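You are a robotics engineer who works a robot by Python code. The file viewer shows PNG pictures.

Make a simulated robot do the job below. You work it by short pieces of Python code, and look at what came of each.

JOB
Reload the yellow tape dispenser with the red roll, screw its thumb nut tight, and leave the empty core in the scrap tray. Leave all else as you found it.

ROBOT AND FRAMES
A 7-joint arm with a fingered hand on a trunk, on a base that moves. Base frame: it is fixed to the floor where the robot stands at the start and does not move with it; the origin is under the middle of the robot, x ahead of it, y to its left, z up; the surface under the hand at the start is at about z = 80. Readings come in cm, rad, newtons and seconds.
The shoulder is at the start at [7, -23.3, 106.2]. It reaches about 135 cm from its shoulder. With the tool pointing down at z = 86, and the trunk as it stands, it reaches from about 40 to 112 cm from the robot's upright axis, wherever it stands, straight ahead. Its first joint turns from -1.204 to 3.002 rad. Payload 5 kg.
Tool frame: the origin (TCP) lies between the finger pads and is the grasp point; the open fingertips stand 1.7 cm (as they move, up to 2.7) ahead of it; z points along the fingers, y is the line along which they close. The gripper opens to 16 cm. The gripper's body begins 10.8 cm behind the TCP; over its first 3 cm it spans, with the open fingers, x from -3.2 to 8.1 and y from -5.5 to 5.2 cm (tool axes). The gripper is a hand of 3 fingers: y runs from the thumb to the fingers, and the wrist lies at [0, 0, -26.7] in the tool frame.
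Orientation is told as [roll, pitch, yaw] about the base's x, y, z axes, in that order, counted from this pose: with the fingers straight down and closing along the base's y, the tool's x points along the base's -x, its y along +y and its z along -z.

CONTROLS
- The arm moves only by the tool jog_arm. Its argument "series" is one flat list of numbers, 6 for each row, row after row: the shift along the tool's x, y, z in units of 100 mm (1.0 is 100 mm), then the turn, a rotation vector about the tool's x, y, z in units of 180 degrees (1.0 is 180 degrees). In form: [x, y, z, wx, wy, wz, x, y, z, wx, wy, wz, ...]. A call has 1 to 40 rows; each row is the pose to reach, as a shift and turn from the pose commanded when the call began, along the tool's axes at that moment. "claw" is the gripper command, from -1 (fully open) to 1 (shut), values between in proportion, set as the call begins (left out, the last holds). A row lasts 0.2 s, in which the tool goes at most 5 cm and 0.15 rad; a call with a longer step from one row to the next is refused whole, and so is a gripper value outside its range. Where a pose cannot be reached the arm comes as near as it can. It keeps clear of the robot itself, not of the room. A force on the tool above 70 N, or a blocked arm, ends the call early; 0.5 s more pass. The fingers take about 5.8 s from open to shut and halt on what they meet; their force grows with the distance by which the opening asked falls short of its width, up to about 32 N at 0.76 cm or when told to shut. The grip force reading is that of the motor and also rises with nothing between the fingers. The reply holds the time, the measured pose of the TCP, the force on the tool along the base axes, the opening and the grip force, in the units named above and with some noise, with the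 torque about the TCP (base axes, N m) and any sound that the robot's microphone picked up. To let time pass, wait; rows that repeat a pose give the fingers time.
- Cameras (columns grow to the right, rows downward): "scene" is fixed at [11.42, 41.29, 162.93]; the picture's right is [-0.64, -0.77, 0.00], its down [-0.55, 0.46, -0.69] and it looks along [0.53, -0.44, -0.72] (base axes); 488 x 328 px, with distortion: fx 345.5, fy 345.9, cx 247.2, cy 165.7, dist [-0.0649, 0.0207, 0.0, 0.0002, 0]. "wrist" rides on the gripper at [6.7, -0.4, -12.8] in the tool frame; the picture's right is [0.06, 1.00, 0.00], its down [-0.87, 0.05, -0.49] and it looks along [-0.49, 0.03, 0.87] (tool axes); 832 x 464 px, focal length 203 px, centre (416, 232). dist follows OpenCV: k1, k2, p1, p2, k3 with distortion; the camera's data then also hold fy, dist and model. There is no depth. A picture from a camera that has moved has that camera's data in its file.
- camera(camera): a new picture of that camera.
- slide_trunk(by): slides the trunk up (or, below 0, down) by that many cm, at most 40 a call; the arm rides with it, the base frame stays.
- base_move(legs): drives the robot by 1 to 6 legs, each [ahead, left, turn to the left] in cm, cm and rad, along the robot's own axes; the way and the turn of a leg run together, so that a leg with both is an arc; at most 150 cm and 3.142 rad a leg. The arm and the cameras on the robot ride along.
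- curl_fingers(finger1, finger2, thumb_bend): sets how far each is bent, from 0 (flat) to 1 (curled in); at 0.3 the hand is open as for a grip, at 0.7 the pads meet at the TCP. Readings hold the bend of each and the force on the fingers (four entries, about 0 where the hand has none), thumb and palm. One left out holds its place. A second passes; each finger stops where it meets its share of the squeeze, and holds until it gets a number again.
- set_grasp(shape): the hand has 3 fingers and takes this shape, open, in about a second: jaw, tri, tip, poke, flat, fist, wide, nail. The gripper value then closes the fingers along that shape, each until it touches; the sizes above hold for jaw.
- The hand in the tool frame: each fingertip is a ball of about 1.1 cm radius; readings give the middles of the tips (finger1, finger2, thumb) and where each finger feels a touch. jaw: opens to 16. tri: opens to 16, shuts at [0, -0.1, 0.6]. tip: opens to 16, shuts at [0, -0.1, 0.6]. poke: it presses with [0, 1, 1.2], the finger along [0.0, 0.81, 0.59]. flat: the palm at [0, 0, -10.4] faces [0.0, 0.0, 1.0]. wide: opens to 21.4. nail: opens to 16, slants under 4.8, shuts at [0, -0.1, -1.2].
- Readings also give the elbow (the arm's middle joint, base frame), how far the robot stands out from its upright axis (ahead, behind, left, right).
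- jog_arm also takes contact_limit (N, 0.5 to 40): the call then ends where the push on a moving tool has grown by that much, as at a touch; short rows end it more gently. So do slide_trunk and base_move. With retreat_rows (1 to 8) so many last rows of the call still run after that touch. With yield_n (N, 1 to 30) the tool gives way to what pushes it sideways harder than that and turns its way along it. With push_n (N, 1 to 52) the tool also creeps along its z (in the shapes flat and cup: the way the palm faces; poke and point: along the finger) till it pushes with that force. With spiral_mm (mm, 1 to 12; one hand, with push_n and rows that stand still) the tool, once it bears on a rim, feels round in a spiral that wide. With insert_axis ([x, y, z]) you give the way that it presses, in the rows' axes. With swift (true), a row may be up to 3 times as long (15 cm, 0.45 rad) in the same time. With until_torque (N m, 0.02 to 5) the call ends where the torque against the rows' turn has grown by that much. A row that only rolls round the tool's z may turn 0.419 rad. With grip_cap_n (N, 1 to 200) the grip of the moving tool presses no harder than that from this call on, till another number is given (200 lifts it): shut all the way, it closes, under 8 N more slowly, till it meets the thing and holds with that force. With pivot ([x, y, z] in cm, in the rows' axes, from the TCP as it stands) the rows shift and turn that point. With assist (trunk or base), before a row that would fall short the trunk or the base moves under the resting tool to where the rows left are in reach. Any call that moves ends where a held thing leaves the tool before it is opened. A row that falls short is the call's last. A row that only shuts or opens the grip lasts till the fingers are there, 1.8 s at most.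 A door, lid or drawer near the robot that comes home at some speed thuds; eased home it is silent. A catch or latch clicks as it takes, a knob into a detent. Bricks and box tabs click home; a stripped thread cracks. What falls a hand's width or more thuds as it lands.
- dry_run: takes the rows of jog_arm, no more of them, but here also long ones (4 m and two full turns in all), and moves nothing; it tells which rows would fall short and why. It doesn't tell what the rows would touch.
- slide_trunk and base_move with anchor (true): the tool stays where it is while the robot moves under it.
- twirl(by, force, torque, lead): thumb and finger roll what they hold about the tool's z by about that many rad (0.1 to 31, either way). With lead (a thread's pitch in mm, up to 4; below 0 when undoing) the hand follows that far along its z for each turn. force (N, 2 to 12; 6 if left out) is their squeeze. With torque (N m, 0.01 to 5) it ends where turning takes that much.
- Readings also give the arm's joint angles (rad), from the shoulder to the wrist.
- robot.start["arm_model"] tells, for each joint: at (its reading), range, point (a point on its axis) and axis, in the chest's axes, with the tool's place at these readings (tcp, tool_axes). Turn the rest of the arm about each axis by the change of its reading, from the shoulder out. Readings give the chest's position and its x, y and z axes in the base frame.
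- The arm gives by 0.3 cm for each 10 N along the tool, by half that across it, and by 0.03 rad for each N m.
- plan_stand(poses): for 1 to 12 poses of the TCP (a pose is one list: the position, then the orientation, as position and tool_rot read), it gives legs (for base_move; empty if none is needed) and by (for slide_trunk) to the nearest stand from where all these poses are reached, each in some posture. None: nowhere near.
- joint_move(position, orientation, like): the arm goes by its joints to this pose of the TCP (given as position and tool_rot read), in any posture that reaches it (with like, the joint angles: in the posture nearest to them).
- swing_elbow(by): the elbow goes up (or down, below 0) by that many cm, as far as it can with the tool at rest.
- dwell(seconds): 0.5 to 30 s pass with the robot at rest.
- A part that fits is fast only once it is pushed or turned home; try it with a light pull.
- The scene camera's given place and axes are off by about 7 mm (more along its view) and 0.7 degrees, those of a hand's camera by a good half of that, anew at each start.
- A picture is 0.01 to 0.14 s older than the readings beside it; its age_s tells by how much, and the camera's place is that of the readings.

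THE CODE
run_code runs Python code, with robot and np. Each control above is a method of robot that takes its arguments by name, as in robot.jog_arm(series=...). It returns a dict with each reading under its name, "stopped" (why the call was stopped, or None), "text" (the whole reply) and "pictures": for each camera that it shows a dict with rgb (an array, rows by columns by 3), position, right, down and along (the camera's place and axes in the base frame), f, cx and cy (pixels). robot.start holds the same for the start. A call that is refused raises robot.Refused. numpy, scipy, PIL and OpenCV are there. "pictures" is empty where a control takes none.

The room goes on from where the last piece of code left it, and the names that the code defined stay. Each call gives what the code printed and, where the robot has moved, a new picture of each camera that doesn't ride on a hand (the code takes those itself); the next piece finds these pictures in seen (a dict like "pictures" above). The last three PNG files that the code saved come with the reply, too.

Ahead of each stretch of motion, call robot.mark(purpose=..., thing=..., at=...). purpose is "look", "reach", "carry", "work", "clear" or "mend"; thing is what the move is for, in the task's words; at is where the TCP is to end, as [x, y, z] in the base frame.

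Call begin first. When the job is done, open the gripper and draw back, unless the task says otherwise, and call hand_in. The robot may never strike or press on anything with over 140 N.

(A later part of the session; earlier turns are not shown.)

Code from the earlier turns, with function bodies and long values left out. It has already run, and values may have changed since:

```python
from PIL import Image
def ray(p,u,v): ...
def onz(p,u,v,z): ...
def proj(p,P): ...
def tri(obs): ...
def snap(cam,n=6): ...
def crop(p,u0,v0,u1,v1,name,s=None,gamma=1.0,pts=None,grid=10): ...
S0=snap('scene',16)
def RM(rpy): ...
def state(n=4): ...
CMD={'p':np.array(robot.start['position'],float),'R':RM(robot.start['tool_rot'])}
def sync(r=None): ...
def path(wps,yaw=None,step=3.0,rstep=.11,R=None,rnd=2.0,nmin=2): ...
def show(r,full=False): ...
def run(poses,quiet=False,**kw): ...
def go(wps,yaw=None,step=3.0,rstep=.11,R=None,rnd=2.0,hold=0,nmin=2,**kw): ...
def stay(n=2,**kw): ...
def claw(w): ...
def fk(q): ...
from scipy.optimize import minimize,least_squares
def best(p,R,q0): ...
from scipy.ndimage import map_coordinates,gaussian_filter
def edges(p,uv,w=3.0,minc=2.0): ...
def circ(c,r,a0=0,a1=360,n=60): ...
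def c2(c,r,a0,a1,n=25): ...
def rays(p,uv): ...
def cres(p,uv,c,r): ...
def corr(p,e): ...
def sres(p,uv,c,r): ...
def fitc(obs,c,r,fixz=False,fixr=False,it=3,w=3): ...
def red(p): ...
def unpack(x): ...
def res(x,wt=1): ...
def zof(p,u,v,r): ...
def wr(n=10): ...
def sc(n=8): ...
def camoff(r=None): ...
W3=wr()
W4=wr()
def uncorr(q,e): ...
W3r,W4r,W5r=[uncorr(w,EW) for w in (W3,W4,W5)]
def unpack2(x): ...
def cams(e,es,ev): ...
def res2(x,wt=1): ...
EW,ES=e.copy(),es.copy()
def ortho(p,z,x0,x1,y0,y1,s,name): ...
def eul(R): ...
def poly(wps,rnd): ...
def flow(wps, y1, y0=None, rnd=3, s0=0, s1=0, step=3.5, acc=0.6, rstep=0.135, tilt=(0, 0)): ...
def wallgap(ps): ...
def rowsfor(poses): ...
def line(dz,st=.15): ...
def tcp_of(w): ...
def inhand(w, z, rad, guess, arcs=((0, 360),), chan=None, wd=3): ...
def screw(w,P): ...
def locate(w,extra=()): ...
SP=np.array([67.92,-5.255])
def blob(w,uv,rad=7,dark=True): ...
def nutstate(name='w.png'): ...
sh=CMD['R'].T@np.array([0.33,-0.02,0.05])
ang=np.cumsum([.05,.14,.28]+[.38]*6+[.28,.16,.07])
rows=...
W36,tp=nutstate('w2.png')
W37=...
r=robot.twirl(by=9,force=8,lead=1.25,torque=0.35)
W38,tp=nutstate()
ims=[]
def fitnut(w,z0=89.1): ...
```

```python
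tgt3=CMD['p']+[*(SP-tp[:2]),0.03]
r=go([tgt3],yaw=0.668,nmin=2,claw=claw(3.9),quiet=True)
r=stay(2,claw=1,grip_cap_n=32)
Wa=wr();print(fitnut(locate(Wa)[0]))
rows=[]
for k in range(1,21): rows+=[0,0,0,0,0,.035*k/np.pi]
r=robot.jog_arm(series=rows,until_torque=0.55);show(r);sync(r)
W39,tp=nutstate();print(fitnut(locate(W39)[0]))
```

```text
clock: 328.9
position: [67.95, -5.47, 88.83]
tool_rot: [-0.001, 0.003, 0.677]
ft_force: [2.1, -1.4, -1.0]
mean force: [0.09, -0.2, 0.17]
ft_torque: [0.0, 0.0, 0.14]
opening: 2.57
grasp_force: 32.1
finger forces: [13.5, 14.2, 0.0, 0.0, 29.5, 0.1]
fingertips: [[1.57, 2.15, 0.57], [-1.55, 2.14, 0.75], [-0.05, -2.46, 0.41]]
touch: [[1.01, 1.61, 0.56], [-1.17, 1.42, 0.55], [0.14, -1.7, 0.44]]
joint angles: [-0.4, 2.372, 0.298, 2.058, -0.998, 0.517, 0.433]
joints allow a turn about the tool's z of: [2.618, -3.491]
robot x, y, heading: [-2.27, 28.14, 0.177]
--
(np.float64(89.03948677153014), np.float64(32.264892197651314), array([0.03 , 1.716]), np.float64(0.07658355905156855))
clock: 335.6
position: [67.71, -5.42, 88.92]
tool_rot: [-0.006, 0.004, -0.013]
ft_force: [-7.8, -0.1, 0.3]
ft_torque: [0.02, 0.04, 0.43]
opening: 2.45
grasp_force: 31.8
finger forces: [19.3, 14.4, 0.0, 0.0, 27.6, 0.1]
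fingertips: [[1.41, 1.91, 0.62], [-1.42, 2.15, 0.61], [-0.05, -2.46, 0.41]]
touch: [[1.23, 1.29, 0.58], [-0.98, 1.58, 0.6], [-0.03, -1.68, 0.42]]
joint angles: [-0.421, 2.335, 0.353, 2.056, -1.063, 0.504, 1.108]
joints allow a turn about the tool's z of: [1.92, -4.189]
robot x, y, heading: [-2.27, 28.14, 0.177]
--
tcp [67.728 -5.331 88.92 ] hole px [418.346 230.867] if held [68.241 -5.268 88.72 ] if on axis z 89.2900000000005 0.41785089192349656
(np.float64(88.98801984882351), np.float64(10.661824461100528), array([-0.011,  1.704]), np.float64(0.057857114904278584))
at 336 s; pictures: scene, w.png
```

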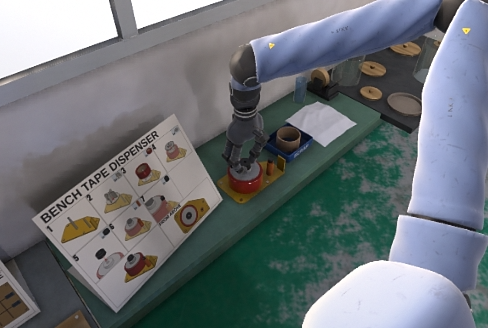

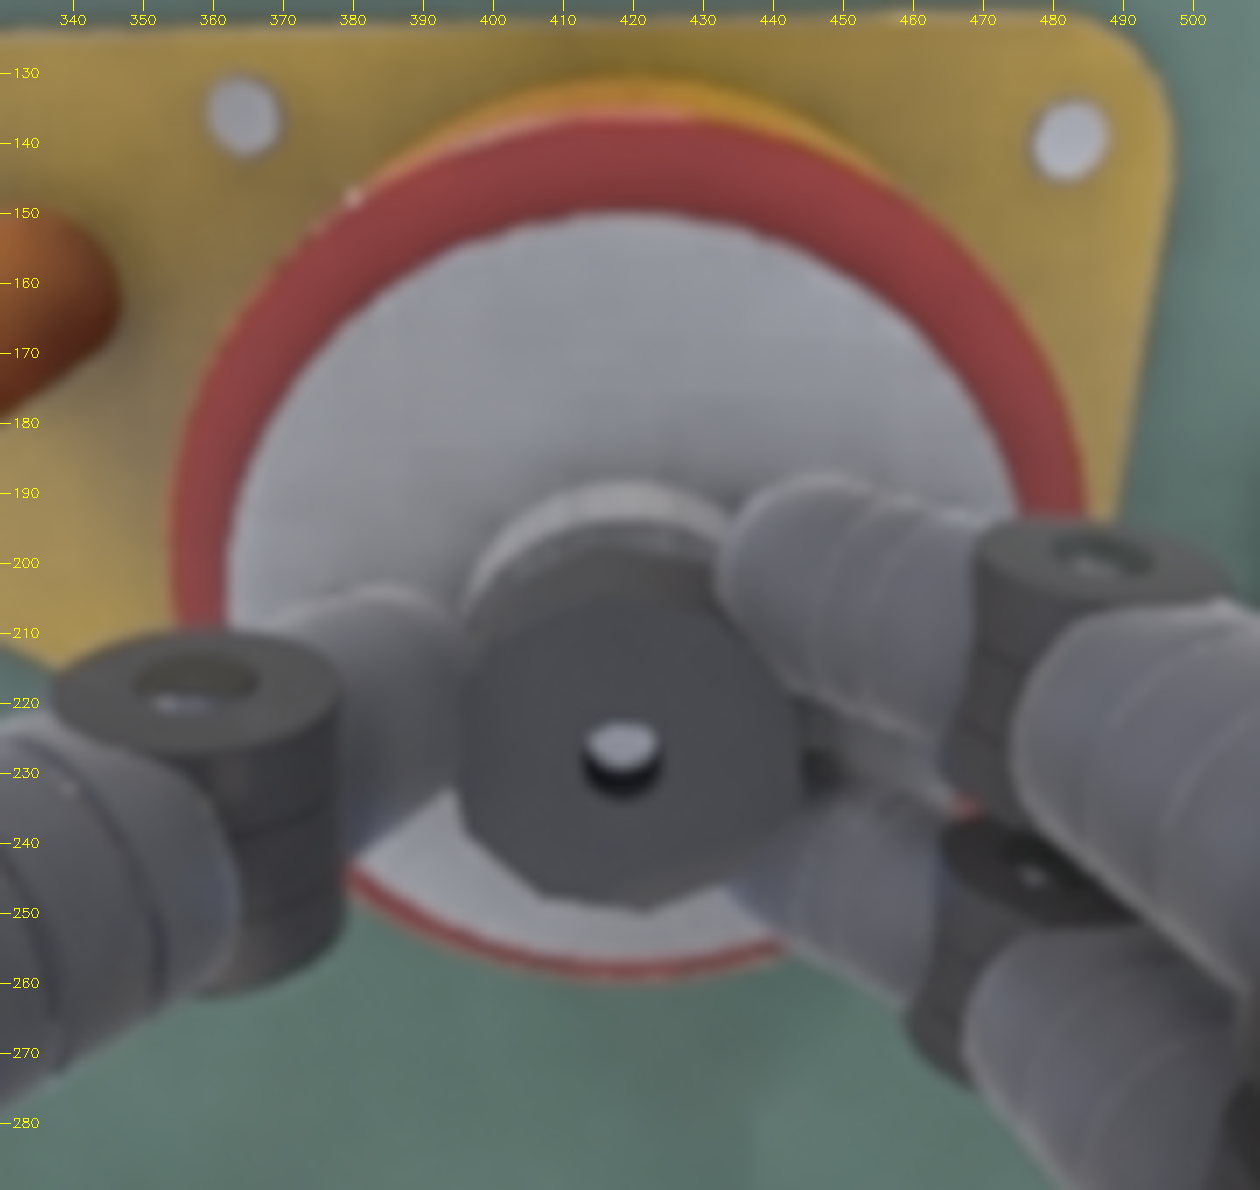

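```python
def depth(w,u,v):
    # fit hole circle and spindle-tip circle in linear light
    g=(w['rgb'].mean(2)/255)**2.2;u0,v0=int(round(u)),int(round(v));n=10;ss=6
    obs=g[v0-n:v0+n+1,u0-n:u0+n+1]
    ax=(np.arange((2*n+1)*ss)+.5)/ss-.5-n;UU,VV=np.meshgrid(ax+u0,ax+v0)
    d=rays(w,np.c_[UU.ravel(),VV.ravel()]);c0=onz(w,u,v,89.05)
    def at(z): return (w['position']+d*((z-w['position'][2])/d[:,2])[:,None])[:,:2]
    A=at(89.05)
    def f(x):
        c=c0[:2]+x[:2];h=np.clip((.395-np.linalg.norm(A-c,axis=1))/.02+.5,0,1);t=np.clip((.335-np.linalg.norm(at(89.05-x[2])-c,axis=1))/.02+.5,0,1)
        im=(x[3]*(1-h)+h*(t*x[4]+(1-t)*x[5])).reshape(UU.shape)
        im=gaussian_filter(im,abs(x[6])*ss,mode='nearest').reshape(2*n+1,ss,2*n+1,ss).mean((1,3))
        return (im-obs**(1/2.2)).ravel()
    s=least_squares(f,[0,0,.63,.2,.45,.04,.9],diff_step=None,x_scale=[.01,.01,.01,.01,.01,.01,.1]);return s.x,np.std(s.fun)
for nm,w,u,v in [('start',W3,418.4,226.3),('1turn',W4,416.7,224.2),('37',W37,417.8,226),('38',W38,424,226.6),('39',W39,418.5,228.3),('39b',wr(16),418.5,228.3)]:
    print(nm,*depth(w,u,v))
```

```text
start [-0.01   0.008  0.515  0.197  0.484  0.03   0.899] 0.006420985399904317
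1turn [0.011 0.001 0.703 0.195 0.311 0.032 0.905] 0.006371166887252309
37 [-0.003  0.     0.601  0.177  0.168  0.022  0.801] 0.005269795413701069
38 [ 0.002 -0.001  0.538  0.196  0.404  0.035  0.908] 0.00596336583419818
39 [-0.003 -0.002  0.477  0.18   0.463  0.021  0.906] 0.006665934010432452
39b [-0.003 -0.002  0.477  0.179  0.46   0.021  0.905] 0.006578477182655662
at 336 s; pictures: none, as the robot has not moved
```

```python
robot.mark(purpose='clear',thing='thumb nut',at=[67,-14,103])
r=stay(1,claw=claw(5.5),grip_cap_n=200,quiet=True);print(r['opening'],r['finger forces'])
ps=flow([(*CMD['p'][:2],97),(67,-14,103)],0.0,rnd=4,s0=3,s1=1)
print(robot.dry_run(series=rowsfor(ps))['text'])
r=run(ps+[ps[-1]],claw=-1)
Wf=wr();Sf=sc(16)
crop(Wf,0,0,832,464,'w.png',s=2,grid=0)
crop(Sf,190,60,370,215,'a.png',s=5,gamma=.7,grid=0);a=np.array(Image.open('a.png'));crop(S0,190,60,370,215,'a.png',s=5,gamma=.7,grid=0)
Image.fromarray(np.hstack([np.array(Image.open('a.png')),a])).save('a.png')
print('tray shift',onz(Sf,287.5,155.5,83.1)-onz(Sf,289.5,154,83.1))
```

```text
5.56 [0.0, 0.1, 0.0, 0.0, 0.1, 0.0]
every row is in reach
fingertips at the last pose, as now bent (base frame): [[65.6, -10.1, 102.5], [68.6, -10.2, 102.4], [67.0, -18.0, 102.6]]
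clock: 340.1
position: [67.04, -14.04, 103.03]
tool_rot: [0.004, -0.006, -0.018]
ft_force: [0.0, 0.3, 0.8]
ft_torque: [-0.02, -0.02, 0.0]
opening: 15.99
grasp_force: 0.0
finger forces: [0.1, 0.1, 0.1, 0.1, 0.0, 0.1]
fingertips: [[1.52, 8.93, 0.57], [-1.49, 9.08, 0.68], [-0.07, -9.17, 0.48]]
joint angles: [-0.171, 2.358, 0.23, 1.916, -1.236, 0.707, 0.833]
joints allow a turn about the tool's z of: [2.094, -3.84]
robot x, y, heading: [-2.27, 28.14, 0.177]
--
tray shift [-0.089  1.022  0.   ]
at 340 s; pictures: scene, w.png, a.png
```

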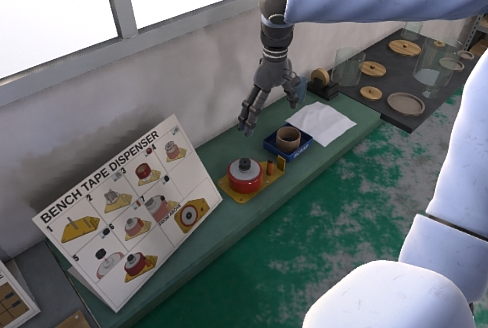

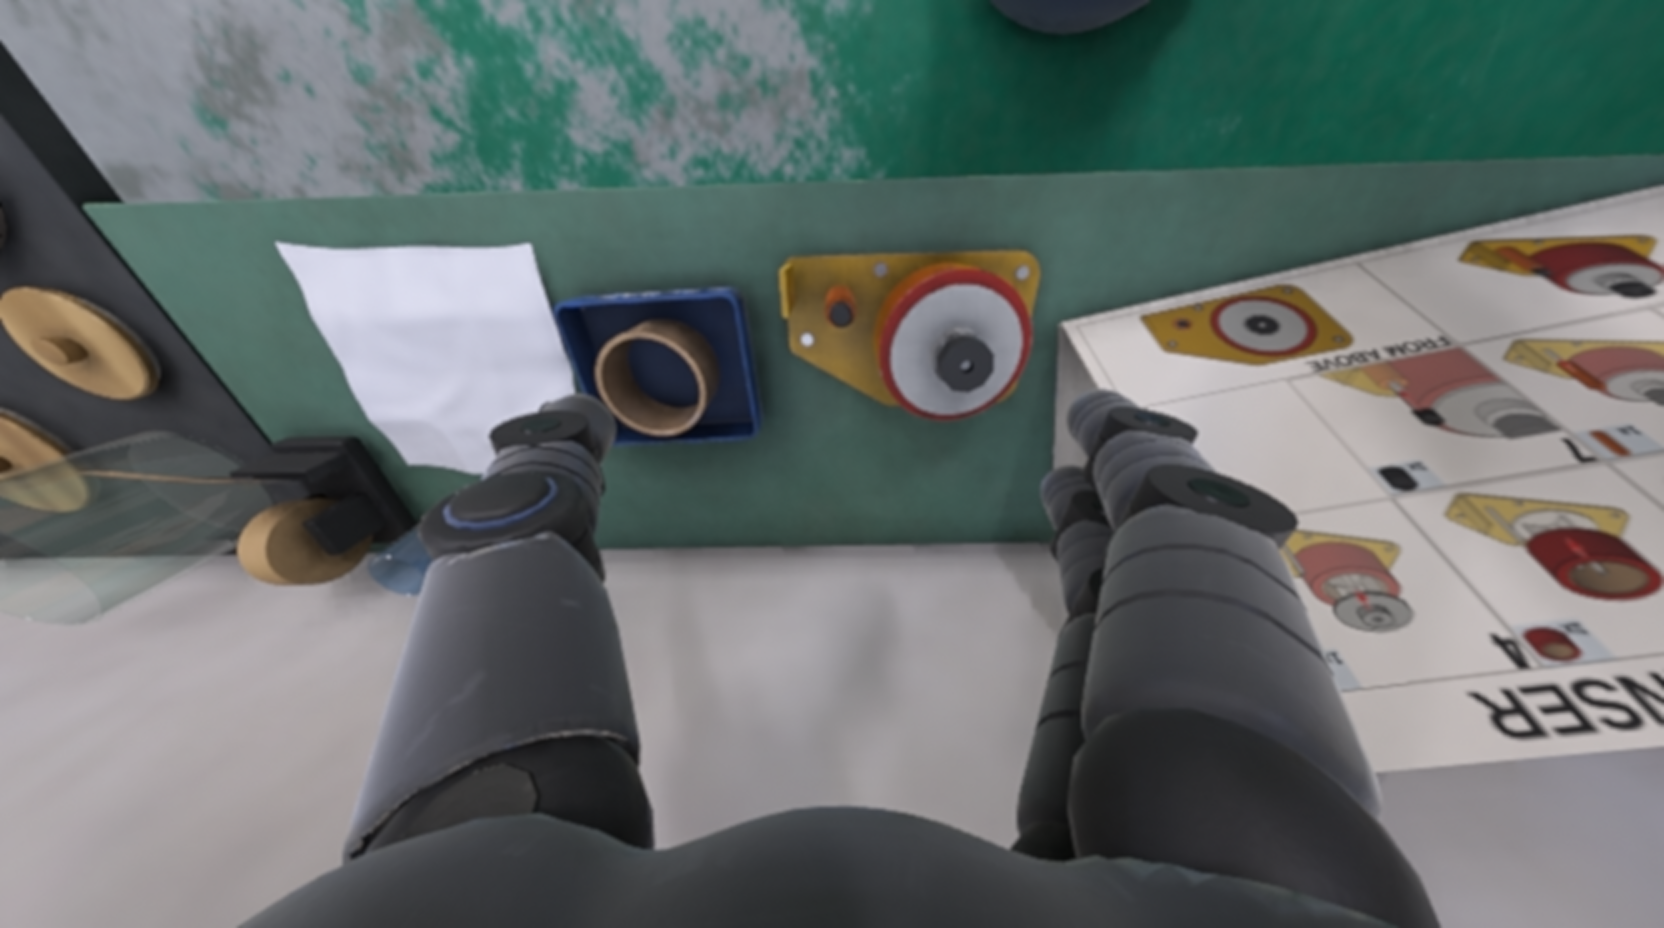

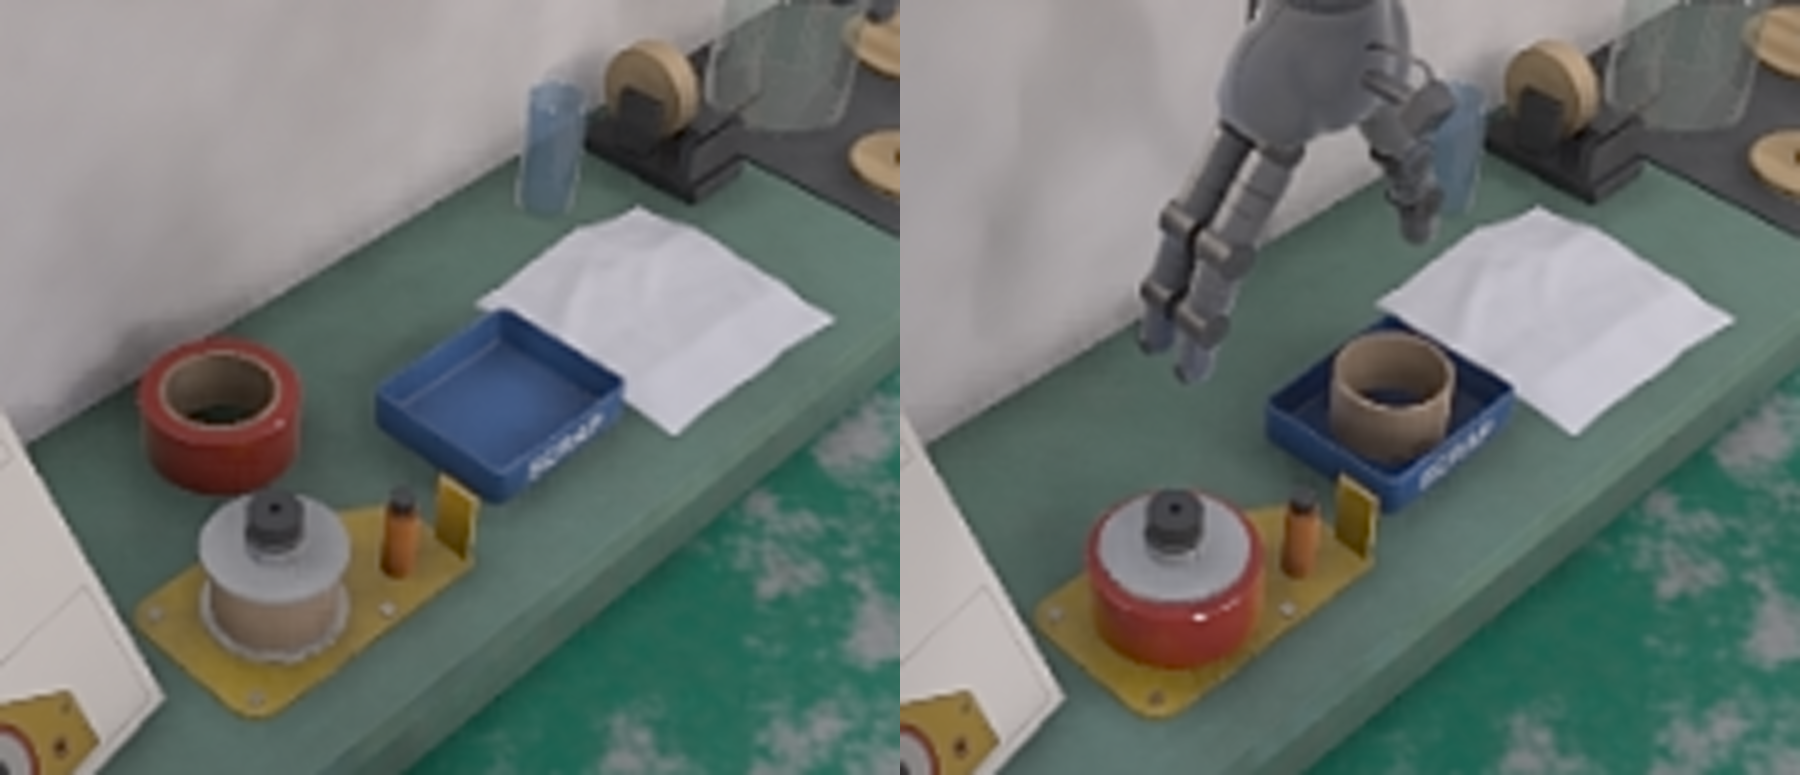

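Request:
hand_in()

```text
Handed in.
```

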